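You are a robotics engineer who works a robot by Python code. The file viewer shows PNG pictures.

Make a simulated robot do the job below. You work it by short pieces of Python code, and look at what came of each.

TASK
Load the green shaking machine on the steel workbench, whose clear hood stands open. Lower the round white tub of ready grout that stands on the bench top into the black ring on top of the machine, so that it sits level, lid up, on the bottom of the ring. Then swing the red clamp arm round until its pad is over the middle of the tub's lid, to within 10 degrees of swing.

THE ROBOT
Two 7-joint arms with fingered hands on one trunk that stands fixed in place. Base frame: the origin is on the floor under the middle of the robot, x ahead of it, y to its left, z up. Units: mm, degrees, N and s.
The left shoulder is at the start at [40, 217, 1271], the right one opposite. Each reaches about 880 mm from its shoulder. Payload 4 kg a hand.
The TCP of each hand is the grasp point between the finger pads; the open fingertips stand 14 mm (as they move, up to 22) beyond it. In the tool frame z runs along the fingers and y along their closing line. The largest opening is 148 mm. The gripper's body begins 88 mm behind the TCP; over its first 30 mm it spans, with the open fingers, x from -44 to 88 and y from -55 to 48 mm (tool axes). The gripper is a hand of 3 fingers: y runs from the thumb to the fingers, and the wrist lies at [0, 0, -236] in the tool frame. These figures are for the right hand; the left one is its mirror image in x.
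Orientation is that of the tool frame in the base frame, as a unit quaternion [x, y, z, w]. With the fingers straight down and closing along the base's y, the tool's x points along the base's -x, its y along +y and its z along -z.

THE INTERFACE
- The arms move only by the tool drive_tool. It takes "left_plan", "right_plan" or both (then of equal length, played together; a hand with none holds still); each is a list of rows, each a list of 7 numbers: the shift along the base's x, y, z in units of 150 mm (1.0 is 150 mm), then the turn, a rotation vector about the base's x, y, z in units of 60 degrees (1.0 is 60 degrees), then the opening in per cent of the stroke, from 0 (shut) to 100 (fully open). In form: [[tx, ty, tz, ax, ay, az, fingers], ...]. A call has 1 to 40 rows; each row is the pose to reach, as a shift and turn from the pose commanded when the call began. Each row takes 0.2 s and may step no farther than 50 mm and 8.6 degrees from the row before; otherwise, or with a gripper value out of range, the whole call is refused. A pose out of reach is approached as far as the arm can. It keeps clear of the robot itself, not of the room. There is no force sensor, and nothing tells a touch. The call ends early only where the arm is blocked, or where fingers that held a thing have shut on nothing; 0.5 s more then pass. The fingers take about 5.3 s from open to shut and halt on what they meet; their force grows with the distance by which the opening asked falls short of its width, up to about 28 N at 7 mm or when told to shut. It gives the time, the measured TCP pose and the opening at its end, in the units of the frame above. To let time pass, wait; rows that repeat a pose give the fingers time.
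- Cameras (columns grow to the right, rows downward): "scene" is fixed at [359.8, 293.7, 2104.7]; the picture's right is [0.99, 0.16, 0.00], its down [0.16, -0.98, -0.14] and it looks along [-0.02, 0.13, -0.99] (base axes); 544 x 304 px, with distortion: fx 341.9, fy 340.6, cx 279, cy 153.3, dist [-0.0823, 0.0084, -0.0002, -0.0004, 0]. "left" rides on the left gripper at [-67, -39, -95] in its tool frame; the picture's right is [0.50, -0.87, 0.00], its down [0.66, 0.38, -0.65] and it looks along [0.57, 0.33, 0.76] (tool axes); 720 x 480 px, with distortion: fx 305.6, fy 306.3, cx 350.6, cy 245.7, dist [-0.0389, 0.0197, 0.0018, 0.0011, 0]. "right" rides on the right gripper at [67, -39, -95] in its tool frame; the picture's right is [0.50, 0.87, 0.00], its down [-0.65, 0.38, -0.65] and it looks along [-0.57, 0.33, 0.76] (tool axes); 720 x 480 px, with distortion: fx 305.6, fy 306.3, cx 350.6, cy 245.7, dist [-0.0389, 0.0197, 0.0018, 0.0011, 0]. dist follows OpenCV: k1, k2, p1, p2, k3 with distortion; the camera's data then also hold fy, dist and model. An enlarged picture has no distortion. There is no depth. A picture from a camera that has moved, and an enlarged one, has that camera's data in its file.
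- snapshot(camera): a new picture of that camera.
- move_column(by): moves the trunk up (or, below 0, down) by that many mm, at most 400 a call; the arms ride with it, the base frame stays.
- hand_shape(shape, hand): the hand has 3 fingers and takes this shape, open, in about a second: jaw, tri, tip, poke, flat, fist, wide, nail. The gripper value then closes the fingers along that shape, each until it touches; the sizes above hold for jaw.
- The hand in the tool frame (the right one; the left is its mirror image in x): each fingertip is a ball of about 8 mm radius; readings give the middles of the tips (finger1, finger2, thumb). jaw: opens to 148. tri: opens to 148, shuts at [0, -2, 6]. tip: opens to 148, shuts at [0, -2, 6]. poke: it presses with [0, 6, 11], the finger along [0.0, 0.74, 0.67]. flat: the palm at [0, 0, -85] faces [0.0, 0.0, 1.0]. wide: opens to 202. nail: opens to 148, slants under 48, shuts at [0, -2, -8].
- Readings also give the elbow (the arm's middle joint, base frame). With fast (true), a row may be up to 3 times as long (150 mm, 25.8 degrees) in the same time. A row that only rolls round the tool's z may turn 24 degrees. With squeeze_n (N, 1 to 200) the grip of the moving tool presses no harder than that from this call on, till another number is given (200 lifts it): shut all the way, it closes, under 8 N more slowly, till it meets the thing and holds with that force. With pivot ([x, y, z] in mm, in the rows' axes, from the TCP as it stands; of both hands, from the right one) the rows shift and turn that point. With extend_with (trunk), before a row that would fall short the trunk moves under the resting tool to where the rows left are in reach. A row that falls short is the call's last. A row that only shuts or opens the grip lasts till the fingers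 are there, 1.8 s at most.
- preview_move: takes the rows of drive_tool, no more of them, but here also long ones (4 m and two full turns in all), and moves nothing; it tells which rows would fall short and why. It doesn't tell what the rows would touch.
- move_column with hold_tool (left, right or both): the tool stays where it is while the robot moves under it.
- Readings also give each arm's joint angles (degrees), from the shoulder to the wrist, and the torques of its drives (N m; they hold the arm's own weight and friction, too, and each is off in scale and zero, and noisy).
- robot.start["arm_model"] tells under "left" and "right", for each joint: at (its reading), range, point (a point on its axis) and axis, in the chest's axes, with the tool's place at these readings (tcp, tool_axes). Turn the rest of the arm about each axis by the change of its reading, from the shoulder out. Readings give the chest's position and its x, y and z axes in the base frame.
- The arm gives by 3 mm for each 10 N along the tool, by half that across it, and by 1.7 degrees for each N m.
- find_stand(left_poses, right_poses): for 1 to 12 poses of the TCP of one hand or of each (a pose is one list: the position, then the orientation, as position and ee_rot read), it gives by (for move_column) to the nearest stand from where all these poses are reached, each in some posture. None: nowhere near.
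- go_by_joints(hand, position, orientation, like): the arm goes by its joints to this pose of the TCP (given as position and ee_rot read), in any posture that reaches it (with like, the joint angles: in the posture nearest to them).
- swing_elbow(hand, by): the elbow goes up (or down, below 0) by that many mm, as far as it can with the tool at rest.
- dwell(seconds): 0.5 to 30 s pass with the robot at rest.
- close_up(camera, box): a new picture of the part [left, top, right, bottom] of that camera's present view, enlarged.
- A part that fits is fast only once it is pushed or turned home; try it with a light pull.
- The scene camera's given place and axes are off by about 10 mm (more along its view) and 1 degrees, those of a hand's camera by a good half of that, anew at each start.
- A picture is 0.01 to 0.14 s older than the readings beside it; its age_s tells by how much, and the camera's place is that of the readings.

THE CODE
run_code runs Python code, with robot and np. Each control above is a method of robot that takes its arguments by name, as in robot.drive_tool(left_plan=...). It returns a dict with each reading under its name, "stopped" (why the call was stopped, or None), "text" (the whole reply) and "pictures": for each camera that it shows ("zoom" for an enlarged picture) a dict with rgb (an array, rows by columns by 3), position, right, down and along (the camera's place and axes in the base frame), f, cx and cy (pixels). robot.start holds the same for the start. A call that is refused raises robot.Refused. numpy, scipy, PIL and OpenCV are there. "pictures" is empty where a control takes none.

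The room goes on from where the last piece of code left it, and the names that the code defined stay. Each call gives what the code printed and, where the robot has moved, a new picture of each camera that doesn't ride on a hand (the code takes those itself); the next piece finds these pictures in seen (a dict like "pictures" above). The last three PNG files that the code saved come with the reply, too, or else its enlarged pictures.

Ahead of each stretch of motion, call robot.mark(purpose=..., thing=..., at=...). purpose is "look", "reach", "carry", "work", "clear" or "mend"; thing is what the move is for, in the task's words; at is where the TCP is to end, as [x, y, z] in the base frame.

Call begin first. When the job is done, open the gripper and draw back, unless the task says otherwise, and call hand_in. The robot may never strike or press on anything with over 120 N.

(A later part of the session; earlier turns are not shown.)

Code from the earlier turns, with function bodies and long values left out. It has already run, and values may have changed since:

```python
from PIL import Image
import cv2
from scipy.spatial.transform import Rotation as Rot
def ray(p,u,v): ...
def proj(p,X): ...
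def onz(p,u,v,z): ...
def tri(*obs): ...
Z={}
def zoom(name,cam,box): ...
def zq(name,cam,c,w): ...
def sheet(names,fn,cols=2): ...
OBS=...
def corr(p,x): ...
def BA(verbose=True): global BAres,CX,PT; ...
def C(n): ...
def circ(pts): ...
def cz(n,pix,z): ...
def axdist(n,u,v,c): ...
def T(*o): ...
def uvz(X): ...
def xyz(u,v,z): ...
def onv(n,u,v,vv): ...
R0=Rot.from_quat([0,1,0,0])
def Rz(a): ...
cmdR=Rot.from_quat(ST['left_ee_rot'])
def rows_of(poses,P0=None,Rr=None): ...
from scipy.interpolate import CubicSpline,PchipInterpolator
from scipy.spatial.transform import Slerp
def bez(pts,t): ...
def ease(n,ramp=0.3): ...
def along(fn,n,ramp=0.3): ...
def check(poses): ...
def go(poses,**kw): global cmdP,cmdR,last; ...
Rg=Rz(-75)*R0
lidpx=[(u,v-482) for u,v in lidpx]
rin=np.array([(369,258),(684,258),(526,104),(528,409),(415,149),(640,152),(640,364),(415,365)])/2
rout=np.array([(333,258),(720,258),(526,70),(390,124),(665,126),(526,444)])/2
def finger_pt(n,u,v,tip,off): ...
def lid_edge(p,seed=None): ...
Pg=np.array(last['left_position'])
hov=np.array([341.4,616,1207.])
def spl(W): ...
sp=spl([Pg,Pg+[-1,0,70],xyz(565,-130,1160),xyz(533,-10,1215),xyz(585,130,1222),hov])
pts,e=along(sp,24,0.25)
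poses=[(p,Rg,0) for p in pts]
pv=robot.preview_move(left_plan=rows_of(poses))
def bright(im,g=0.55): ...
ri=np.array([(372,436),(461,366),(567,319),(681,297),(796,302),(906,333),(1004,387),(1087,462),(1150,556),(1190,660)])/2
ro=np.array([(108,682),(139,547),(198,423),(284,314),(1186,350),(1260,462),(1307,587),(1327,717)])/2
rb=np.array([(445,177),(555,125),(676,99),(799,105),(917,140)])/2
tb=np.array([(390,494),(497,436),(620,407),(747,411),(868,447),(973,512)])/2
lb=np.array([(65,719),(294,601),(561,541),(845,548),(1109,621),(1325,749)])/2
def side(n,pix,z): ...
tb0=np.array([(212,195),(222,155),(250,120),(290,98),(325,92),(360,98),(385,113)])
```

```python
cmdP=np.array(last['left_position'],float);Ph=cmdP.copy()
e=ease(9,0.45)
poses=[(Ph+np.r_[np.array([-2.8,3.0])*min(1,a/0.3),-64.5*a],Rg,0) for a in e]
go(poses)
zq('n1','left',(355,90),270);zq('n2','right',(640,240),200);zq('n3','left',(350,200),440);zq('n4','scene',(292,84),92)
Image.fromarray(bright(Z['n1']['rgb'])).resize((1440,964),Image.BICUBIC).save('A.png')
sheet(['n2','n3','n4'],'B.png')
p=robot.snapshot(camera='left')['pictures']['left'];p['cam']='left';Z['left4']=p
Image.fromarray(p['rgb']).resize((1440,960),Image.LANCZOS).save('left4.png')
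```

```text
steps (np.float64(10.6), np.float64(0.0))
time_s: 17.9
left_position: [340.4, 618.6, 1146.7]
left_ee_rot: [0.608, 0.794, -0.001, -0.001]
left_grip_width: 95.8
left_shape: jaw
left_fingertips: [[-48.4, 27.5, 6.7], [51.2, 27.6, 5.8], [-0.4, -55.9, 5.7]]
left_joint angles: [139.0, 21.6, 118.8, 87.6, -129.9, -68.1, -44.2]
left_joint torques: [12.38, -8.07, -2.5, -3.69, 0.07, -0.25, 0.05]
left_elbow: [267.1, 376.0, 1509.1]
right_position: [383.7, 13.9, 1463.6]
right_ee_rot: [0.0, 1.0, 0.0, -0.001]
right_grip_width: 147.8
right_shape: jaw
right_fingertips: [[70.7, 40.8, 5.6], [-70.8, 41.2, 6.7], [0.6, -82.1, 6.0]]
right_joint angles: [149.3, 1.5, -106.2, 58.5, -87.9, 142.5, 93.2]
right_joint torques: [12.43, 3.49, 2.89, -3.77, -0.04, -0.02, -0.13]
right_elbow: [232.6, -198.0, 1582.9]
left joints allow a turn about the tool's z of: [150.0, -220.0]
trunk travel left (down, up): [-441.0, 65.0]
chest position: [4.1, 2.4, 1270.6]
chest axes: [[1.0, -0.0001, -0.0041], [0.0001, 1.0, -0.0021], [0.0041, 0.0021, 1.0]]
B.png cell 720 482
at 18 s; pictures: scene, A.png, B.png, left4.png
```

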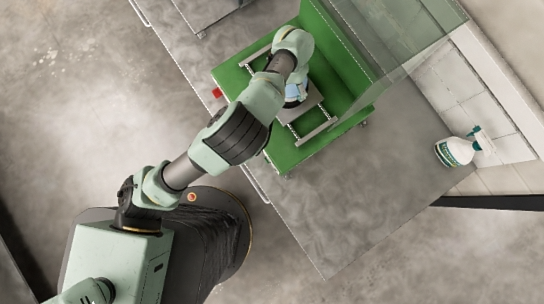

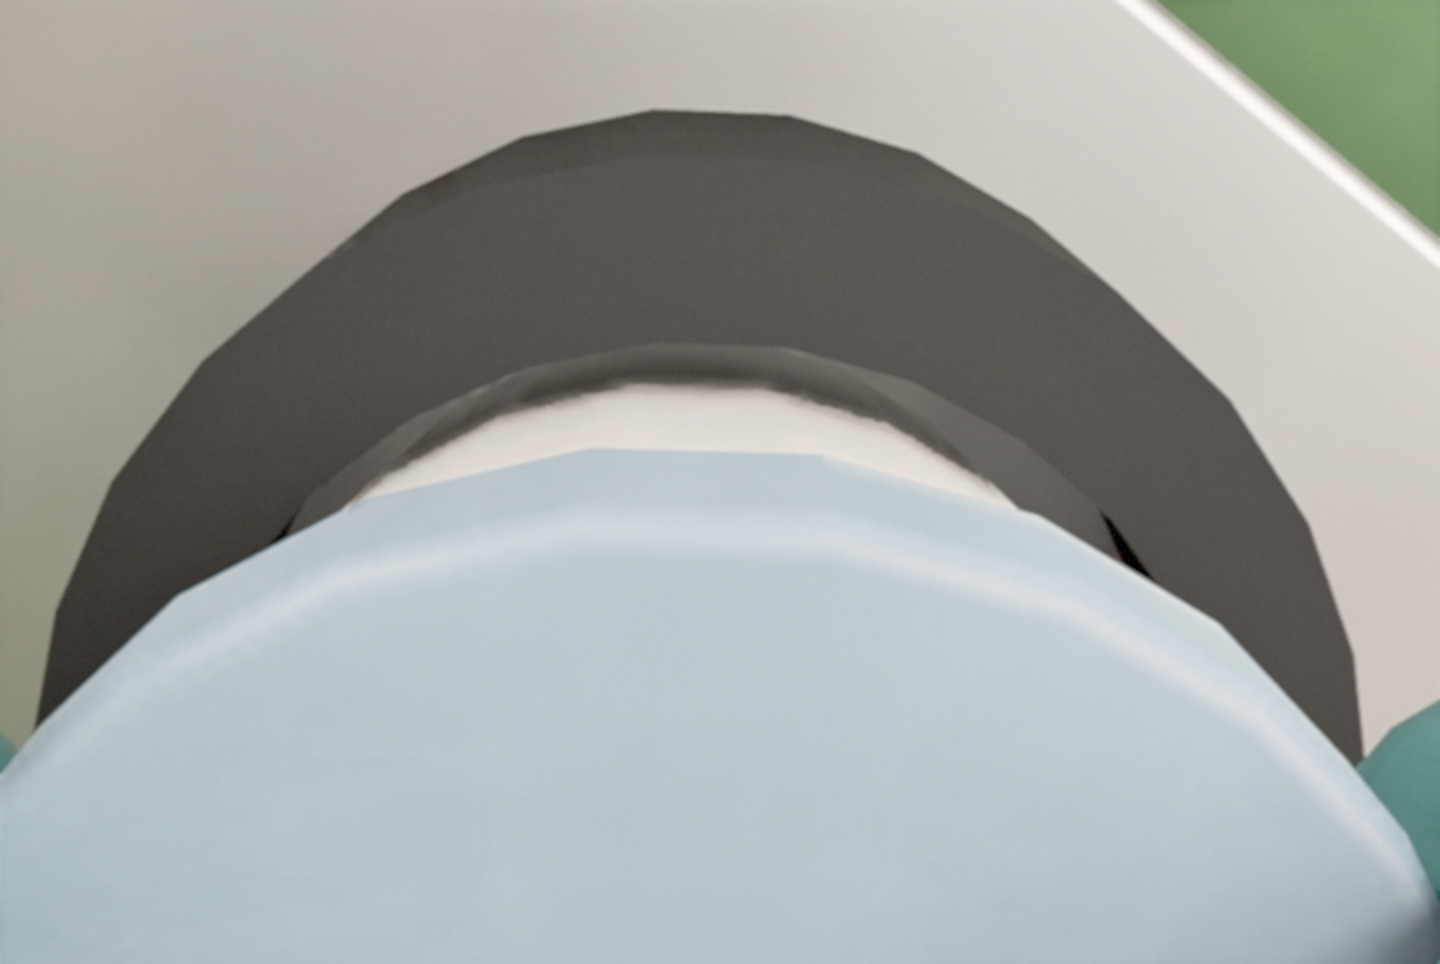

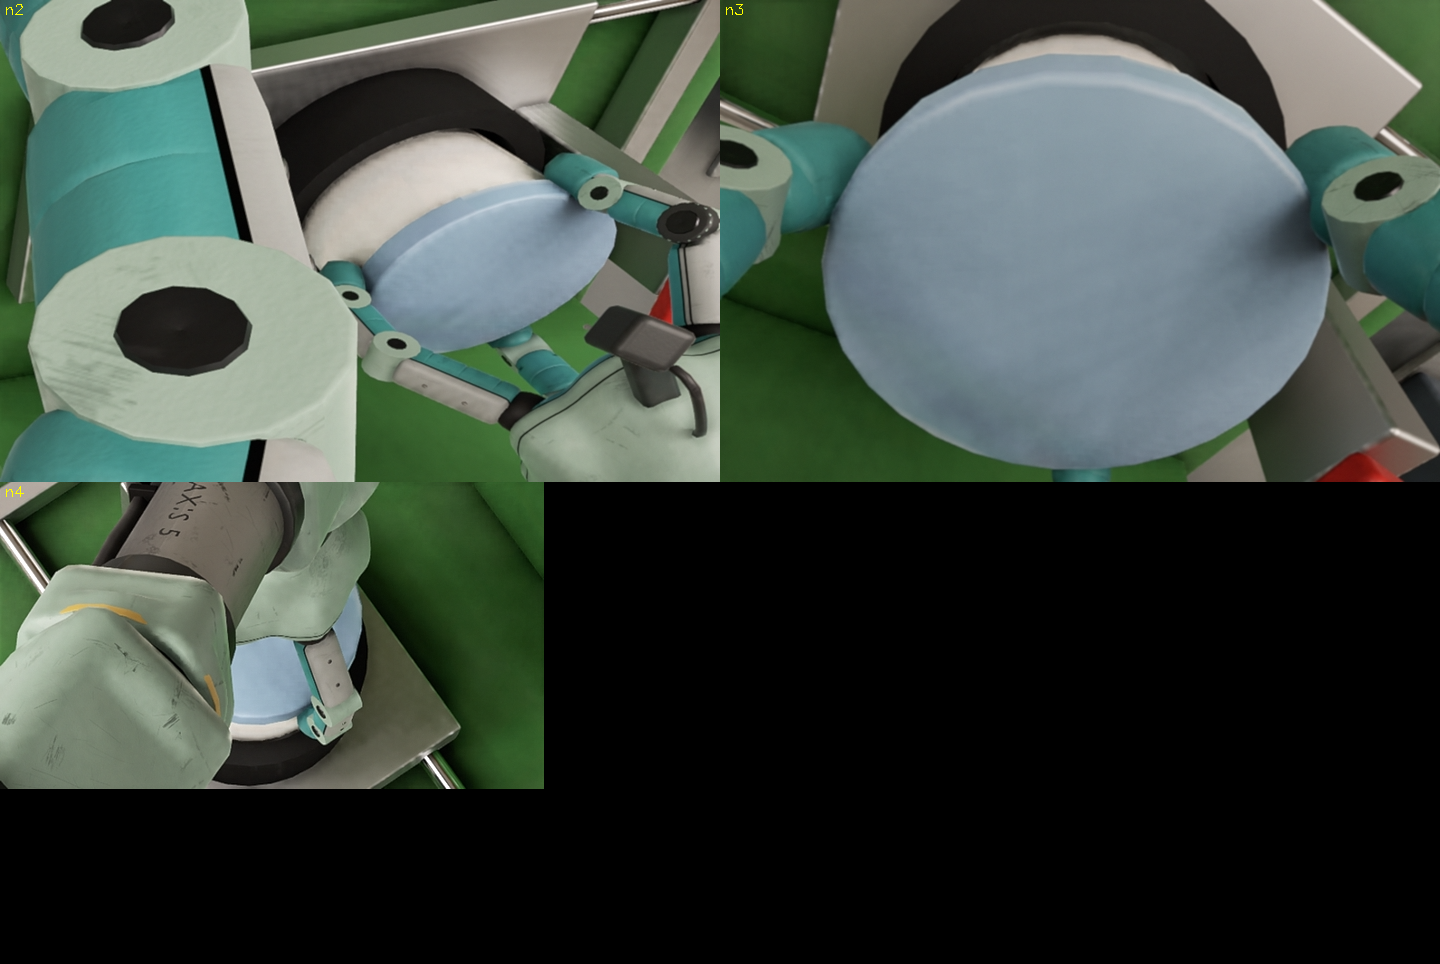

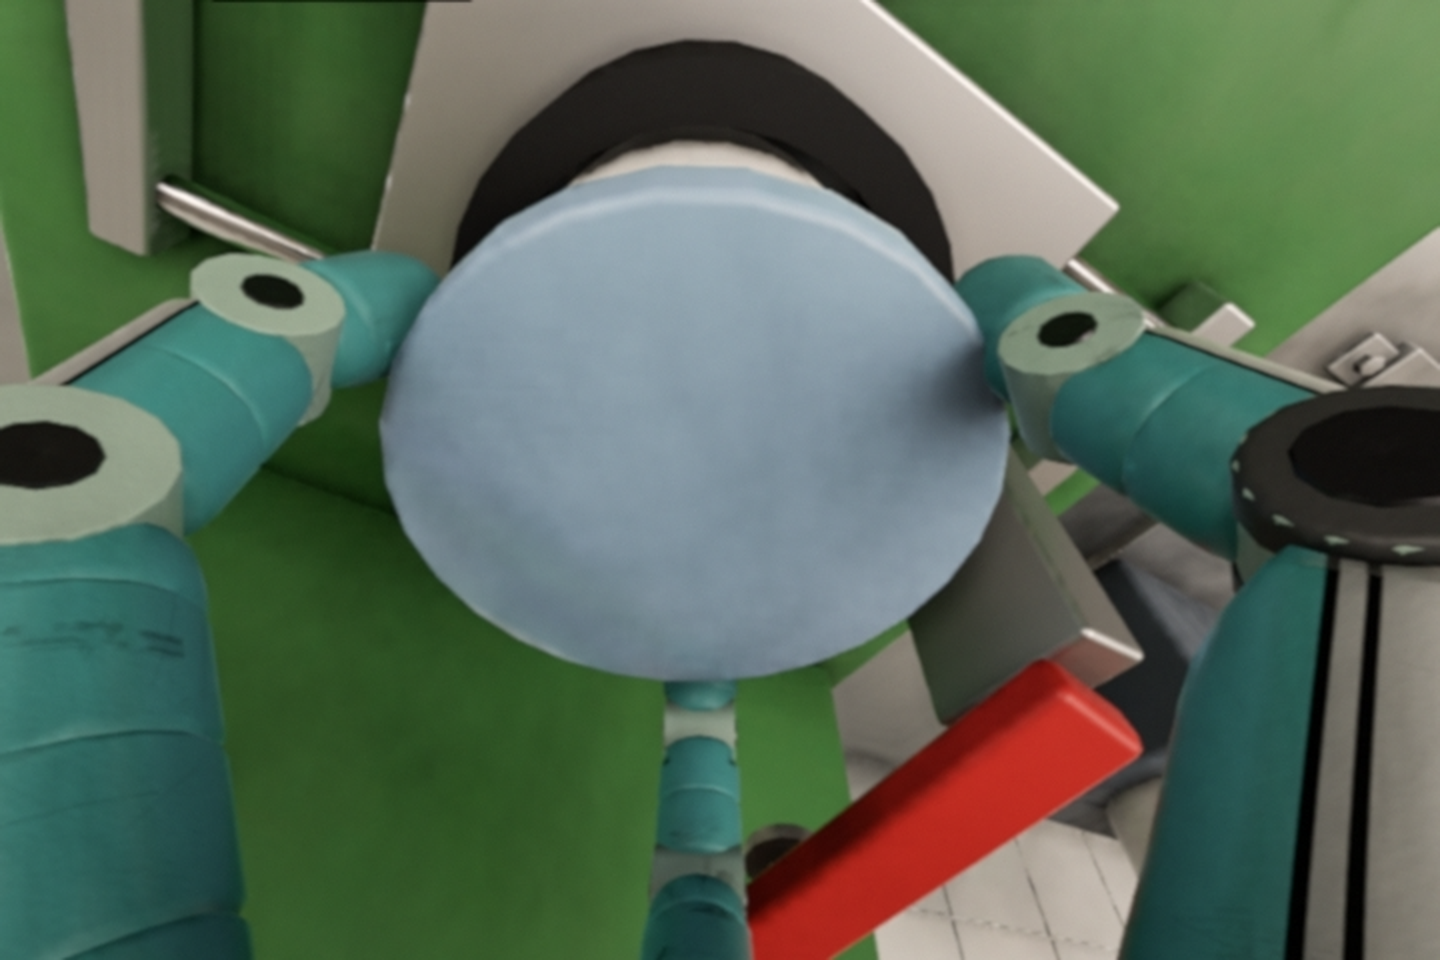

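```python
eu=PT['plBL']-PT['plFL'];eu[2]=0;eu/=np.linalg.norm(eu);ev=np.cross([0,0,1],eu)
kt=T(('la',173,295),('ra',630,853-482),('sa',868/2,76/2))[0]
kb=T(('la',230,221),('ra',556,781-482),('sa',865/2,120/2))[0]
no=T(('lb',1100-720,370),('sa',200/2,420/2),('k5',1132-720,780-482))[0]
ni=T(('lb',1111-720,293),('sa',265/2,537/2),('rb',1386-720,787-482))[0]
fi=T(('la',162,168),('sa',972/2,128/2),('ra',488,805-482))[0]
pbi=T(('lb',1000-720,262),('rb',1327-720,838-482),('left4',944/2,724/2))
print(kt,kb,no,ni,fi,pbi)
print('chk',proj(C('left4'),[PT['postF'],PT['postFi'],no,ni,PT['plFL']])*2)
ring=np.array([340.5,620.1,1058.5]);print('ring',uvz(ring),'post',uvz((pbi[0]+PT['postF'])/2))
un=lambda v:v/np.linalg.norm(v)
d_o=un(un(kb-(no+ni)/2)+un(fi-ni));n_o=un(kt-kb);print(d_o,n_o,d_o@n_o,np.linalg.norm(kt-kb))
w_o=un(np.cross(n_o,d_o));print(w_o,un(no-ni));n_o=np.cross(d_o,w_o)
ax=un(np.cross(eu,w_o));ang=np.degrees(np.arccos(eu@w_o))
piv=np.linalg.solve(np.array([eu,w_o,[0,0,1]]),[ring@eu,kb@w_o,1175])
print('axis',ax,np.degrees(np.arccos(ax[2])),'swing',ang,'pivot',piv,uvz(piv))
def Rs(a): return Rot.from_rotvec(-ax*np.radians(a))
def sw(X,a): return piv+Rs(a).apply(X-piv)
print('closed d,n',Rs(ang).apply(d_o),Rs(ang).apply(n_o),'knob',sw(kb,ang),sw(kt,ang),uvz(sw(kb,ang)))
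```

```text
[ 365.5  725.9 1236.8] [ 366.   734.5 1206. ] [ 271.2  678.2 1181.5] [ 284.8  662.9 1175.9] [ 382.8  738.  1202.2] (array([ 302.5,  686.2, 1167.3]), [0.4, 0.9, 1.1])
chk [[1135.55912775  664.44401416]
 [1082.83434405  640.73847041]
 [1132.31938969  755.24120883]
 [1052.17547423  697.01374092]
 [1115.10691694  212.83187628]]
ring [ 679.4  197.  1058.5] post [ 680.4  277.8 1167.8]
[0.78065809 0.58269112 0.22592921] [-0.01563378 -0.26890104  0.96304092] 0.04868819181647525 31.98202620222799
[-0.62264643  0.75623469  0.20104854] [-0.64081829  0.72092057  0.26386635]
axis [ 0.14295526 -0.14267355  0.97939167] 11.652192639460056 swing 84.52434700583994 pivot [ 284.69284197  675.79718248 1175.        ] [ 679.4  275.9 1175. ]
closed d,n [ 0.7069529  -0.70555976  0.04902064] [-0.034697    0.03462862  0.99879777] knob [ 358.43092221  602.2044131  1187.8325582 ] [ 358.42338752  602.21193294 1219.81458263] [ 679.4  171.7 1187.8]
at 18 s; pictures: none, as the robot has not moved
```

```python
def line_plane(n,a,b):
    o,w1=ray(C(n),*a);_,w2=ray(C(n),*b);return un(np.cross(w1,w2))
def ldir(L):
    N=np.array([line_plane(*l) for l in L]);d=np.linalg.svd(N)[2][-1];return d*np.sign(d[2]),np.degrees(N@d).round(2)
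print('arm',ldir([('la',(185,147),(720,229)),('la',(275,264),(720,326)),('lb',(0,219),(390,280)),('lb',(0,321),(370,372)),('ra',(625,0),(469,303)),('ra',(720,78),(604,280)),('sa',(205/2,406/2),(795/2,71/2)),('sa',(280/2,549/2),(968/2,157/2))]))
print('knob',ldir([('la',(118,271),(186,191)),('la',(229,315),(284,240)),('ra',(510,790-482),(586,868-482)),('ra',(600,764-482),(675,838-482)),('sa',(796/2,80/2),(796/2,125/2)),('sa',(941/2,80/2),(934/2,130/2))]))
def model(tau,th):
    a=un(-ev*np.sin(np.radians(tau))+np.array([0,0,np.cos(np.radians(tau))]));R=Rot.from_rotvec(a*np.radians(th))
    return a,R.apply(-ev),R.apply(eu),R.apply([0,0,1])
ims=[]
for n,box in (('la',(90,130,330,350)),('ra',(455,200,695,420)),('sa',(390,0,510,110))):
    k=3 if n!='sa' else 6
    im=np.array(Image.fromarray(bright(Z[n]['rgb'])).crop(box).resize((720,660),Image.BICUBIC))
    for tau,col in ((15,(255,255,0)),(11.65,(0,255,255))):
        a,d,w,nn=model(tau,85)
        for h in (0,32):
            X=[kt-h*nn+11*(np.cos(t)*d+np.sin(t)*w) for t in np.linspace(0,2*np.pi,48)]
            for q in proj(C(n),X): cv2.circle(im,(int((q[0]+.5-box[0])*k),int((q[1]+.5-box[1])*k)),2,col,-1)
    ims.append(im)
Image.fromarray(np.hstack(ims)).save('A.png')
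print(model(15,85),model(11.65,85))
```

```text
arm (array([0.78415913, 0.58488881, 0.20736329]), array([-0.32,  0.07, -0.1 , -0.02,  0.12, -0.36, -0.21,  0.08]))
knob (array([-5.50343819e-04, -3.67483356e-01,  9.30029935e-01]), array([ 0.18,  0.78,  0.16, -0.83, -0.55, -1.06]))
(array([ 0.18319312, -0.18283211,  0.96592583]), array([0.78471286, 0.5763206 , 0.22821106]), array([-0.61951678,  0.74143139,  0.25783416]), array([-0.02060771, -0.34370637,  0.93885103])) (array([ 0.14292873, -0.14264707,  0.9793994 ]), array([0.77725952, 0.60272257, 0.18053572]), array([-0.62901714,  0.75091303,  0.20116427]), array([-0.01432038, -0.26991691,  0.96277712]))
at 18 s; pictures: none, as the robot has not moved
```

```python
Image.fromarray(np.hstack(ims)).resize((1440,440),Image.LANCZOS).save('ov.png')
for tau,th in ((14,85),(15,85),(15,84)):
    ax,d_o,w_o,n_o=model(tau,th)
    piv=np.linalg.solve(np.array([eu,w_o,[0,0,1]]),[ring@eu,np.mean([kt@w_o,(no+ni)@w_o/2]),1175])
    print(tau,th,uvz(piv),(kt-(no+ni)/2)@w_o,'closed knob top',sw(kt,th).round(1),uvz(sw(kt,th)),'arm',uvz(sw(no,th)),uvz(sw(ni,th)),uvz(sw(fi,th)))
    padp=tri((C('l_arm'),266,200),(C('r_arm'),575,281))
print(padp)
```

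```text
14 85 [ 679.4  277.5 1175. ] 0.7332862379274455 closed knob top [ 358.9  602.3 1216.2] [ 679.8  171.5 1216.2] arm [ 689.7  285.  1181. ] [ 668.5  284.5 1180.3] [ 669.7  158.3 1179.2]
15 85 [ 679.4  278.1 1175. ] 1.8106735307903516 closed knob top [ 359.3  602.6 1214.6] [ 680.3  171.4 1214.6] arm [ 689.1  285.5 1181.1] [ 667.9  284.9 1180.8] [ 669.7  158.7 1177.6]
15 84 [ 679.4  278.8 1175. ] 3.5768444022193435 closed knob top [ 359.5  603.7 1214.8] [ 681.2  172.  1214.8] arm [ 688.3  286.3 1181.3] [ 667.1  285.3 1180.9] [ 670.9  159.2 1177.8]
(array([ 348.4,  722.1, 1180.5]), [1.3, 1.3])
at 18 s; pictures: ov.png
```

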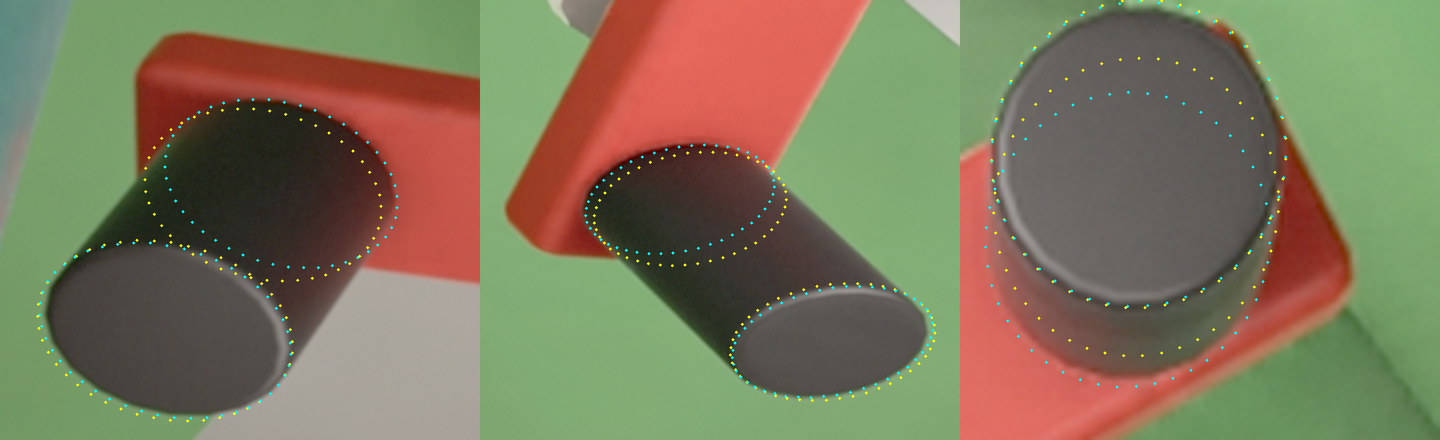

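```python
tau,TH=14,85
ax,d_o,w_o,n_o=model(tau,TH)
piv=np.linalg.solve(np.array([eu,w_o,[0,0,1]]),[ring@eu,np.mean([kt@w_o,(no+ni)@w_o/2]),1175])
Re=Rz(-140)*R0;Rk=Rs(-TH)*Re;Pk=kt-10*n_o
print(Pk,Rk.apply([0,0,-1]),np.degrees((Rk*Rg.inv()).magnitude()))
Pup=cmdP+[0,0,62]
def reach_poses(P0):
    pts,e=along(lambda t:bez([P0,P0+[0,0,85],Pk+105*n_o,Pk],t),15,0.35)
    sl=Slerp([0,1],Rot.concatenate([Rg,Rk]))
    return [(p,sl(min(1,a/0.8)),max(38,81-3.7*(i+1))) for i,(p,a) in enumerate(zip(pts,e))]
def segd(X,a,b): t=np.clip((X-a)@(b-a)/((b-a)@(b-a)),0,1);return np.linalg.norm(X-a-t*(b-a))
for p,R,g in reach_poses(Pup):
    r=8+g*.74;F=[]
    for a in (30,150,270):
        er=np.array([np.cos(np.radians(a)),np.sin(np.radians(a)),0])
        F+=[p+R.apply(er*rr+[0,0,zz]) for rr,zz in ((r,6),(r*.6+30,-18),(68,-52))]
    print(uvz(p),round(g),'knob',round(min(segd(X,kt,kt-35*n_o) for X in F)-21),'arm',round(min(segd(X,(no+ni)/2,kt-35*n_o+12*d_o) for X in F)-21),'umax',round(max(X@eu for X in F)+12))
```

```text
[ 365.68579266  729.1194901  1227.33425309] [-0.01857927 -0.32194901  0.94657469] 26.1750619326751
[ 677.6  198.6 1207.7] 77 knob 21 arm 16 umax 749
[ 678.   198.8 1215.4] 74 knob 21 arm 19 umax 747
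[ 679.3  199.4 1227.2] 70 knob 23 arm 26 umax 747
[ 682.7  201.1 1242. ] 66 knob 26 arm 37 umax 747
[ 688.8  204.3 1257.7] 62 knob 27 arm 49 umax 751
[ 698.   209.  1271.9] 59 knob 30 arm 60 umax 757
[ 710.3  215.6 1282.5] 55 knob 34 arm 68 umax 766
[ 725.1  223.8 1287.1] 51 knob 35 arm 70 umax 777
[ 739.9  232.4 1283.8] 48 knob 32 arm 64 umax 788
[ 752.3  240.1 1274. ] 44 knob 26 arm 52 umax 797
[ 761.6  246.3 1261. ] 40 knob 19 arm 35 umax 804
[ 767.8  250.8 1247.9] 38 knob 14 arm 20 umax 810
[ 771.7  253.9 1237. ] 38 knob 15 arm 9 umax 814
[ 773.7  255.7 1229.8] 38 knob 15 arm 1 umax 816
[ 774.4  256.2 1227.3] 38 knob 15 arm -1 umax 816
at 18 s; pictures: none, as the robot has not moved
```

```python
robot.mark(purpose='clear',thing='round white tub of ready grout',at=Pup.round(1).tolist())
P0=cmdP.copy()
go([(P0,Rg,81)]+[(P0+(Pup-P0)*a,Rg,81) for a in ease(5,0.45)])
if last['stopped'] is None and last['left_grip_width']>112:
    robot.mark(purpose='reach',thing='knob of the red clamp arm',at=Pk.round(1).tolist())
    cmdP=(cmdP+np.array(last['left_position']))/2
    go(reach_poses(cmdP.copy()))
p=robot.snapshot(camera='left')['pictures']['left'];p['cam']='left';Z['left5']=p
Image.fromarray(p['rgb']).resize((1440,960),Image.LANCZOS).save('left5.png')
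zq('q1','right',(640,270),220);zq('q2','scene',(292,66),160);sheet(['q1','q2'],'q.png')
print(proj(C('left5'),[kt,kt-35*n_o])*2)
```

```text
steps (np.float64(18.1), np.float64(0.0))
time_s: 20.8
left_position: [339.0, 619.5, 1203.0]
left_ee_rot: [0.608, 0.794, -0.002, 0.001]
left_grip_width: 120.9
left_shape: jaw
left_fingertips: [[-58.6, 33.6, 6.7], [58.8, 34.1, 5.7], [0.3, -67.6, 6.6]]
left_joint angles: [143.4, 19.9, 116.3, 82.8, -130.9, -77.6, -37.6]
left_joint torques: [12.5, -8.98, -2.5, -4.44, 0.08, 0.05, -0.07]
left_elbow: [250.5, 366.1, 1531.0]
right_position: [382.8, 14.0, 1463.7]
right_ee_rot: [0.0, 1.0, 0.0, -0.001]
right_grip_width: 147.8
right_shape: jaw
right_fingertips: [[70.7, 40.8, 5.6], [-70.8, 41.2, 6.7], [0.6, -82.1, 6.0]]
right_joint angles: [149.2, 1.4, -106.3, 58.4, -87.9, 142.4, 93.2]
right_joint torques: [12.69, 4.85, 2.91, -3.35, 0.07, 0.02, -0.15]
right_elbow: [235.6, -197.8, 1580.7]
left joints allow a turn about the tool's z of: [150.0, -220.0]
trunk travel left (down, up): [-441.0, 65.0]
chest position: [3.7, 2.3, 1271.0]
chest axes: [[1.0, 0.0, -0.0038], [0.0, 1.0, -0.002], [0.0038, 0.002, 1.0]]
steps (np.float64(17.6), np.float64(2.9))
time_s: 24.3
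left_position: [367.5, 729.2, 1225.7]
left_ee_rot: [0.468, 0.869, 0.148, -0.07]
left_grip_width: 55.4
left_shape: jaw
left_fingertips: [[-30.7, 17.3, 5.9], [30.6, 17.4, 6.4], [-0.2, -36.0, 5.3]]
left_joint angles: [134.2, 22.8, 109.2, 68.6, -127.4, -68.7, -24.0]
left_joint torques: [12.87, -7.97, -3.03, -4.23, 0.06, 0.26, -0.08]
left_elbow: [276.0, 384.1, 1490.5]
right_position: [382.6, 13.7, 1464.0]
right_ee_rot: [0.0, 1.0, 0.0, -0.001]
right_grip_width: 147.8
right_shape: jaw
right_fingertips: [[70.7, 40.8, 5.6], [-70.8, 41.2, 6.7], [0.6, -82.1, 6.0]]
right_joint angles: [149.2, 1.4, -106.2, 58.5, -87.8, 142.4, 93.3]
right_joint torques: [12.91, 4.32, 2.36, -4.06, 0.07, 0.09, -0.28]
right_elbow: [235.8, -197.6, 1582.3]
left joints allow a turn about the tool's z of: [160.0, -200.0]
trunk travel left (down, up): [-441.0, 65.0]
chest position: [3.7, 2.4, 1271.0]
chest axes: [[1.0, 0.0, -0.0038], [0.0, 1.0, -0.002], [0.0038, 0.002, 1.0]]
q.png cell 720 482
[[701.91463865 515.50503952]
 [701.77104804 405.19972915]]
at 24 s; pictures: scene, left5.png, q.png
```

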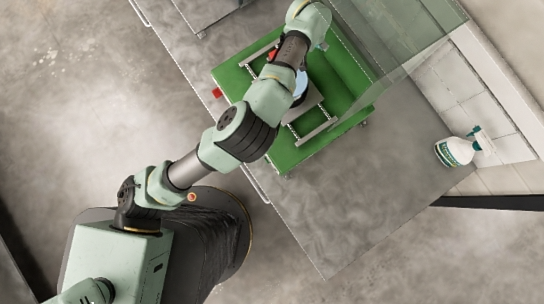

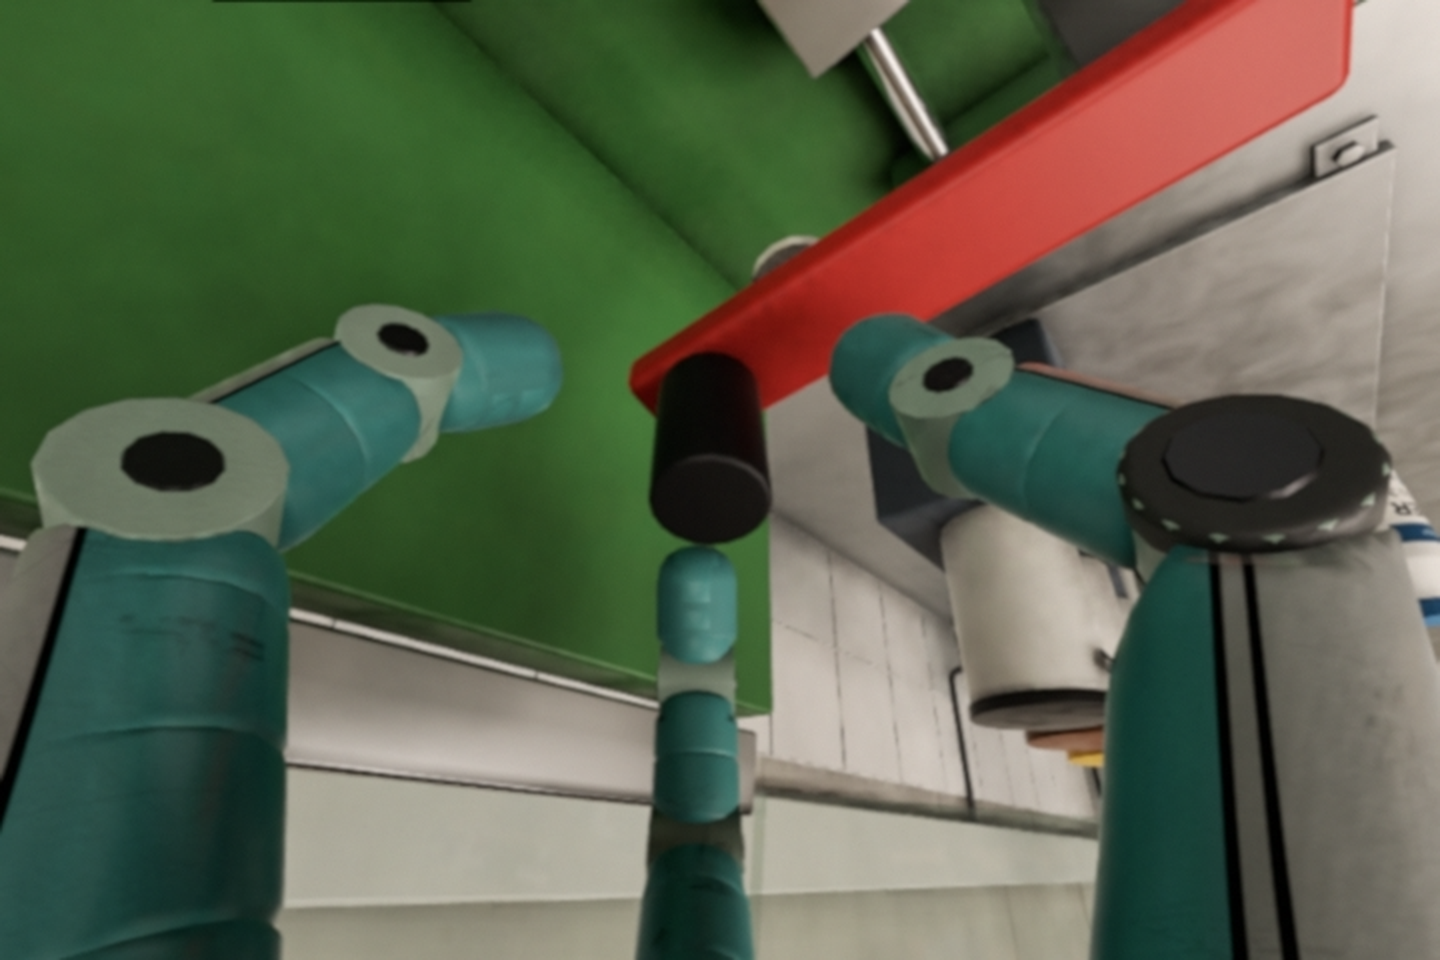

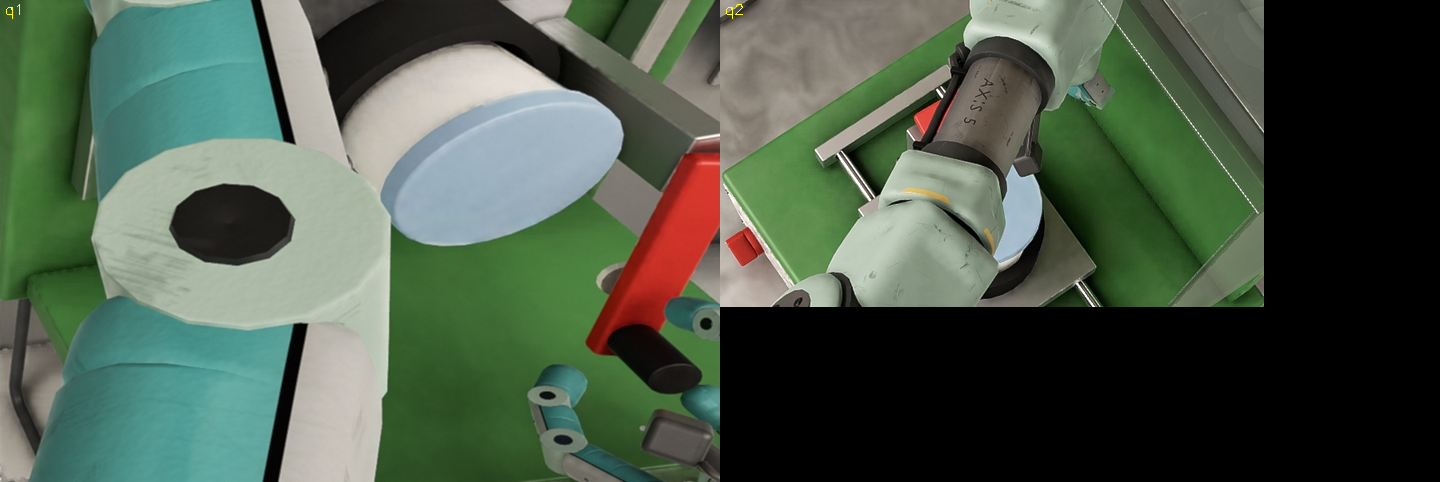

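```python
cmdP=np.array(last['left_position'],float)
Pc=cmdP+[-2,0.2,0.8]
go([(Pc,Rk,34),(Pc,Rk,0)],squeeze_n=18)
if last['stopped'] is None and 15<last['left_grip_width']<28:
    poses=[(sw(Pc,TH*a),Rs(TH*a)*Rk,0) for a in ease(20,0.3)]
    pv=robot.preview_move(left_plan=rows_of(poses));print(pv['text'])
    if 'every row is in reach' in pv['text']:
        robot.mark(purpose='work',thing='red clamp arm, swung over the middle of the lid',at=poses[-1][0].round(1).tolist())
        go(poses);print(poses[-1][0])
p=robot.snapshot(camera='left')['pictures']['left'];p['cam']='left';Z['left6']=p
Image.fromarray(p['rgb']).resize((1440,960),Image.LANCZOS).save('left6.png')
zq('t1','right',(640,260),220);zq('t2','scene',(292,76),140);sheet(['t1','t2'],'t.png')
```

```text
steps (np.float64(2.2), np.float64(0.0))
time_s: 26.4
left_position: [364.3, 729.5, 1227.8]
left_ee_rot: [0.469, 0.868, 0.148, -0.07]
left_grip_width: 18.2
left_shape: jaw
left_fingertips: [[-13.2, 8.7, 5.3], [13.9, 8.9, 4.8], [-0.4, -16.1, 5.8]]
left_joint angles: [134.5, 22.8, 108.9, 69.1, -127.4, -68.5, -24.5]
left_joint torques: [13.52, -8.95, -3.18, -4.37, 0.09, 0.38, -0.08]
left_elbow: [279.8, 384.0, 1494.2]
right_position: [382.6, 14.2, 1463.9]
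right_ee_rot: [0.0, 1.0, 0.0, -0.001]
right_grip_width: 147.8
right_shape: jaw
right_fingertips: [[70.7, 40.8, 5.6], [-70.8, 41.2, 6.7], [0.6, -82.1, 6.0]]
right_joint angles: [149.2, 1.4, -106.2, 58.4, -87.9, 142.4, 93.3]
right_joint torques: [13.1, 5.3, 2.92, -3.69, 0.02, 0.01, -0.17]
right_elbow: [235.8, -197.6, 1582.3]
left joints allow a turn about the tool's z of: [160.0, -200.0]
trunk travel left (down, up): [-441.0, 65.0]
chest position: [3.7, 2.6, 1271.0]
chest axes: [[1.0, 0.0, -0.0038], [0.0, 1.0, -0.0022], [0.0038, 0.0022, 1.0]]
every row is in reach
left fingertips at the last pose, as now bent (base frame): [[352.0, 588.0, 1203.0], [374.0, 605.0, 1203.0], [347.0, 615.0, 1202.0]]
steps (np.float64(9.0), np.float64(5.4))
time_s: 30.9
left_position: [359.3, 605.0, 1208.6]
left_ee_rot: [0.939, 0.343, 0.004, -0.001]
left_grip_width: 17.7
left_shape: jaw
left_fingertips: [[-12.0, 7.1, 5.3], [14.8, 8.1, 5.7], [-0.4, -16.1, 5.8]]
left_joint angles: [144.4, 18.2, 119.8, 83.1, -133.4, -76.7, -98.5]
left_joint torques: [12.85, -9.03, -1.53, -1.0, -0.17, -1.3, 0.02]
left_elbow: [248.5, 355.5, 1538.9]
right_position: [385.0, 16.3, 1463.6]
right_ee_rot: [0.0, 1.0, -0.001, -0.001]
right_grip_width: 147.8
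right_shape: jaw
right_fingertips: [[70.7, 40.8, 5.6], [-70.8, 41.2, 6.7], [0.6, -82.1, 6.0]]
right_joint angles: [149.3, 1.7, -106.1, 58.8, -87.8, 142.3, 93.5]
right_joint torques: [12.53, 5.08, 2.91, -3.63, 0.02, -0.05, -0.18]
right_elbow: [232.9, -197.0, 1583.2]
left joints allow a turn about the tool's z of: [90.0, -280.0]
trunk travel left (down, up): [-441.0, 65.0]
chest position: [5.7, 4.6, 1270.6]
chest axes: [[1.0, 0.0, -0.0049], [-0.0001, 1.0, -0.0043], [0.0049, 0.0043, 1.0]]
[ 358.82911799  602.49942923 1205.32655922]
t.png cell 720 482
at 31 s; pictures: scene, left6.png, t.png
```

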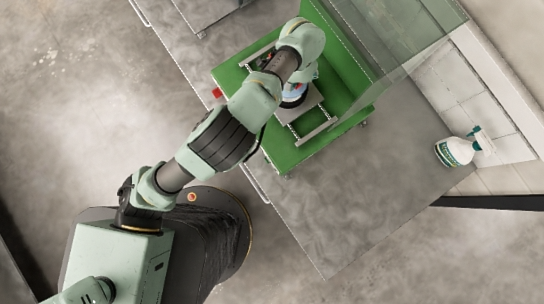

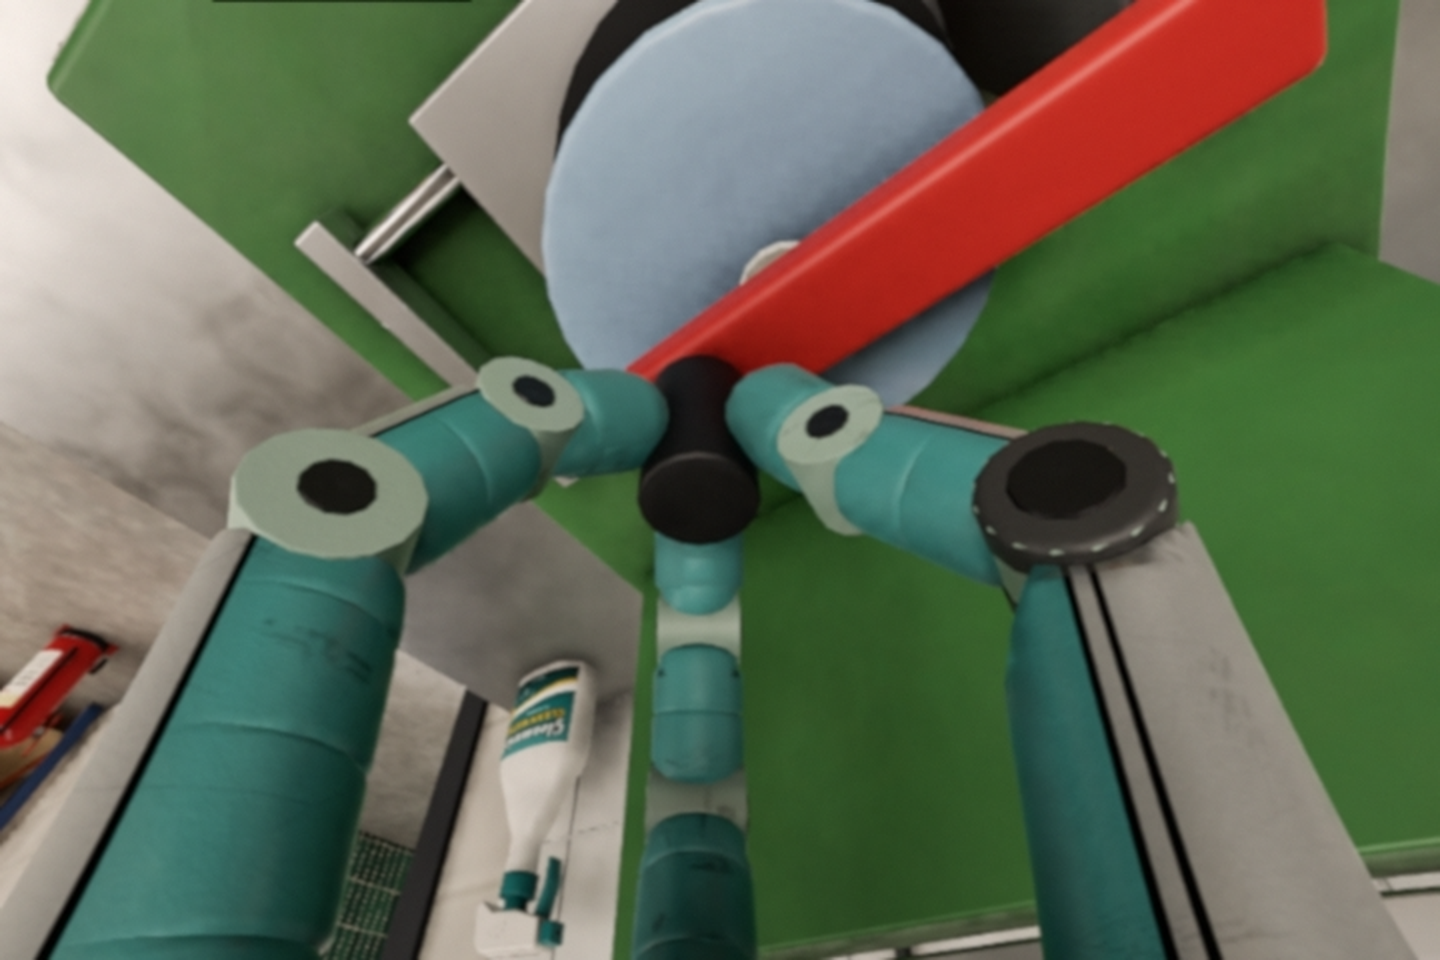

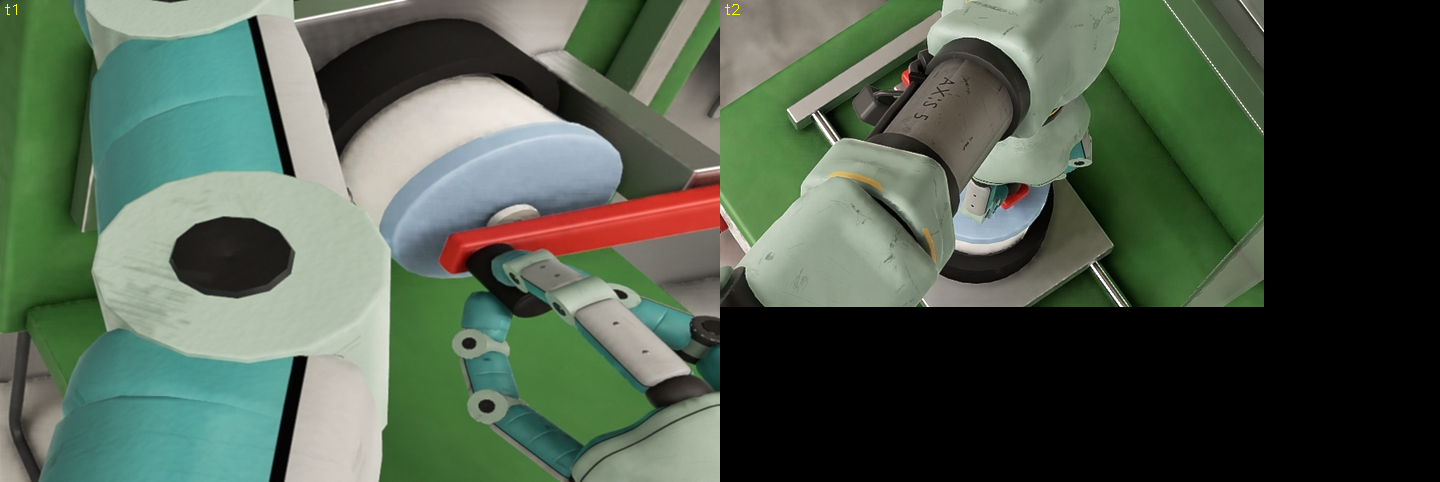

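```python
L=C('left6')
lid=cz('left6',np.array([(543,240),(556,160),(600,75),(660,22),(930,30),(980,100),(992,285),(960,355),(915,400),(555,315),(580,365)])/2,1155);print('lid',lid,uvz([*lid[0],0]))
pad=cz('left6',np.array([(741,283),(745,265),(760,249),(780,241),(799,241)])/2,1161);print('pad',pad)
for a,b in (((1319,68),(830,372)),((1150,0),(780,280))):
    A,B=onz(L,a[0]/2,a[1]/2,1180),onz(L,b[0]/2,b[1]/2,1180);d=B-A;print(uvz(A),uvz(B),np.degrees(np.arctan2(d@eu,-d@ev)))
d=np.array(last['left_position'])-piv;print('by TCP',np.degrees(np.arctan2(d@eu,-d@ev)))
d=np.r_[lid[0],0]-piv;print('lid dir',np.degrees(np.arctan2(d@eu,-d@ev)))
```

```text
lid (array([341.8, 620.1]), np.float64(54.1), np.float64(0.48)) [680.4 196.1   0. ]
pad (array([340.8, 622.1]), np.float64(9.9), np.float64(0.1))
[ 691.5  288.4 1180. ] [ 696.2  198.8 1180. ] 2.999613636314394
[ 666.5  268.2 1180. ] [ 672.1  200.3 1180. ] 4.664496812353978
by TCP 1.4227144300866275
lid dir 0.6468689807375675
at 31 s; pictures: none, as the robot has not moved
```

```python
Pm=np.array(last['left_position'],float);Rc=cmdR
Pend=xyz(490,215,1320)
robot.mark(purpose='clear',thing='red clamp arm',at=Pend.round(1).tolist())
P1=cmdP+0.6*(Pm-cmdP)
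pts,e=along(lambda t:bez([P1,P1+[0,0,95],P1+[0,0,110]-40*eu,Pend],t),13,0.35)
poses=[(P1,Rc,16),(P1,Rc,34)]+[(p,Rc,34+3.6*(i+1)) for i,p in enumerate(pts)]
go(poses,squeeze_n=200)
zq('f1','scene',(289,76),110);zq('f2','right',(640,250),200);zq('f3','left',(350,240),400)
Image.fromarray(Z['f1']['rgb']).resize((1088,614),Image.BICUBIC).save('f1.png')
sheet(['f2','f3'],'f2.png')
```

```text
steps (np.float64(27.2), np.float64(0.0))
time_s: 35.5
left_position: [192.1, 498.0, 1322.4]
left_ee_rot: [0.939, 0.343, -0.001, 0.001]
left_grip_width: 119.8
left_shape: jaw
left_fingertips: [[-59.0, 33.8, 5.2], [58.6, 33.8, 6.3], [-0.5, -67.4, 5.3]]
left_joint angles: [152.4, -4.1, 89.2, 109.0, -124.0, -92.3, -120.1]
left_joint torques: [7.36, -4.97, -2.46, -4.79, 0.1, 0.12, -0.04]
left_elbow: [211.2, 217.8, 1598.1]
right_position: [384.0, 14.1, 1463.6]
right_ee_rot: [0.0, 1.0, 0.0, -0.001]
right_grip_width: 147.8
right_shape: jaw
right_fingertips: [[70.7, 40.8, 5.6], [-70.8, 41.2, 6.7], [0.6, -82.1, 6.0]]
right_joint angles: [149.3, 1.0, -106.5, 57.8, -88.0, 142.8, 92.7]
right_joint torques: [12.72, 4.92, 2.73, -4.05, 0.09, -0.01, -0.18]
right_elbow: [231.4, -192.7, 1582.6]
left joints allow a turn about the tool's z of: [70.0, -300.0]
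trunk travel left (down, up): [-441.0, 65.0]
chest position: [3.9, 0.6, 1270.0]
chest axes: [[1.0, 0.0, -0.0031], [0.0, 1.0, -0.0012], [0.0031, 0.0012, 1.0]]
f2.png cell 720 482
at 36 s; pictures: scene, f1.png, f2.png
```

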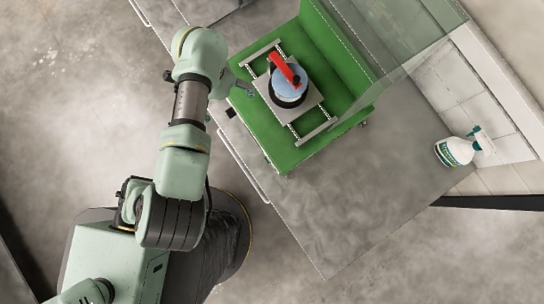

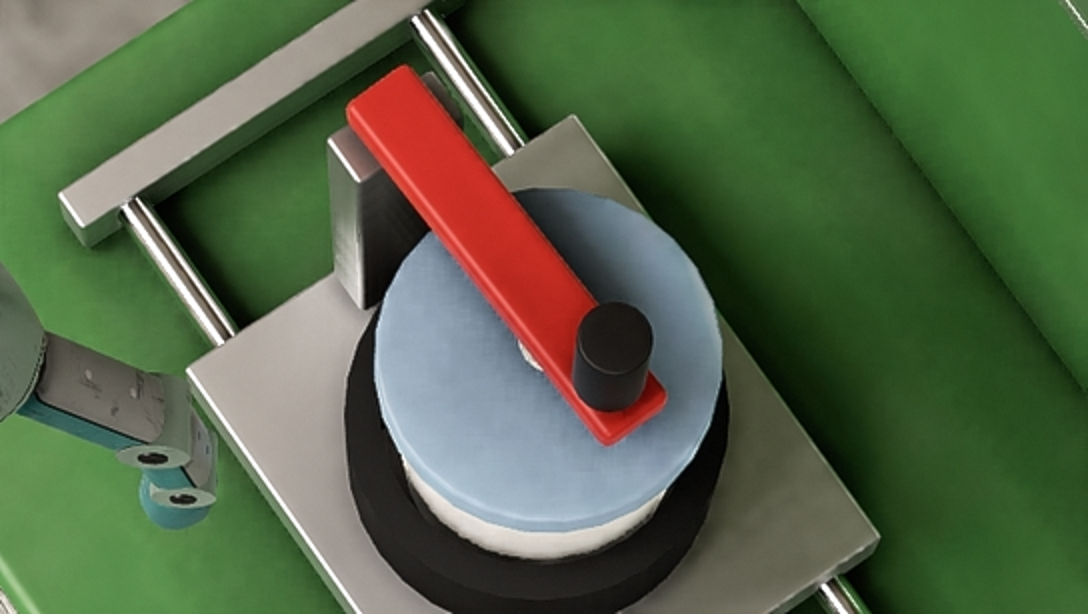

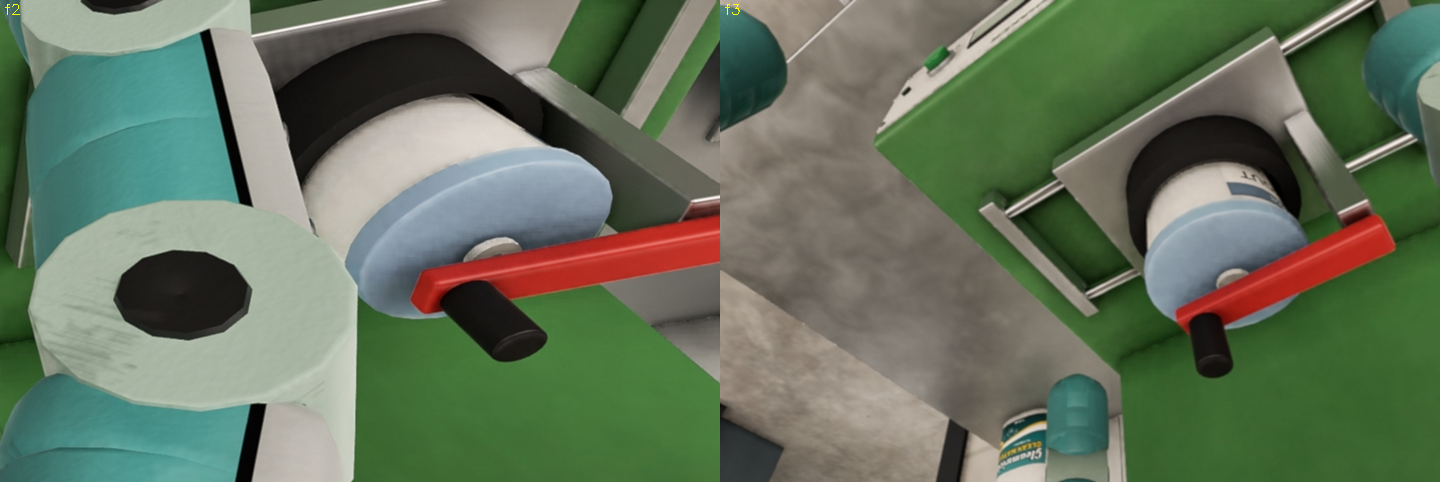

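```python
k=T(('f1',617/2,338/2),('f2',520,345),('f3',1214-720,365));print('knob',k,uvz(k[0]))
d=k[0]-piv;print('swing left by knob',np.degrees(np.arctan2(d@eu,-d@ev)))
A,B=onz(C('f1'),412/2,68/2,1180),onz(C('f1'),598/2,304/2,1180);d=B-A;print('by edge',np.degrees(np.arctan2(d@eu,-d@ev)))
for z in (1152,1156,1160):
    print(z,cz('f1',np.array([(375,355),(392,280),(545,188),(620,203),(690,258),(722,350),(470,502),(550,521),(640,495)])/2,z),cz('f2',[(612,193),(595,168),(545,160),(480,176),(420,210),(375,255),(364,290),(385,314),(420,318)],z))
```

```text
knob (array([ 361.7,  607.2, 1216.9]), [1.0, 2.2, 1.8]) [ 685.3  172.9 1216.9]
swing left by knob 3.20043533175817
by edge 2.225489109776416
1152 (array([342.1, 621.4]), np.float64(52.6), np.float64(0.2)) (array([343.8, 634.4]), np.float64(53.2), np.float64(0.81))
1156 (array([342.2, 620. ]), np.float64(52.4), np.float64(0.2)) (array([343.4, 628. ]), np.float64(52.6), np.float64(0.8))
1160 (array([342.3, 618.5]), np.float64(52.2), np.float64(0.2)) (array([343. , 621.6]), np.float64(52.1), np.float64(0.79))
at 36 s; pictures: none, as the robot has not moved
```

Request:
hand_in()

```text
Handed in.
```

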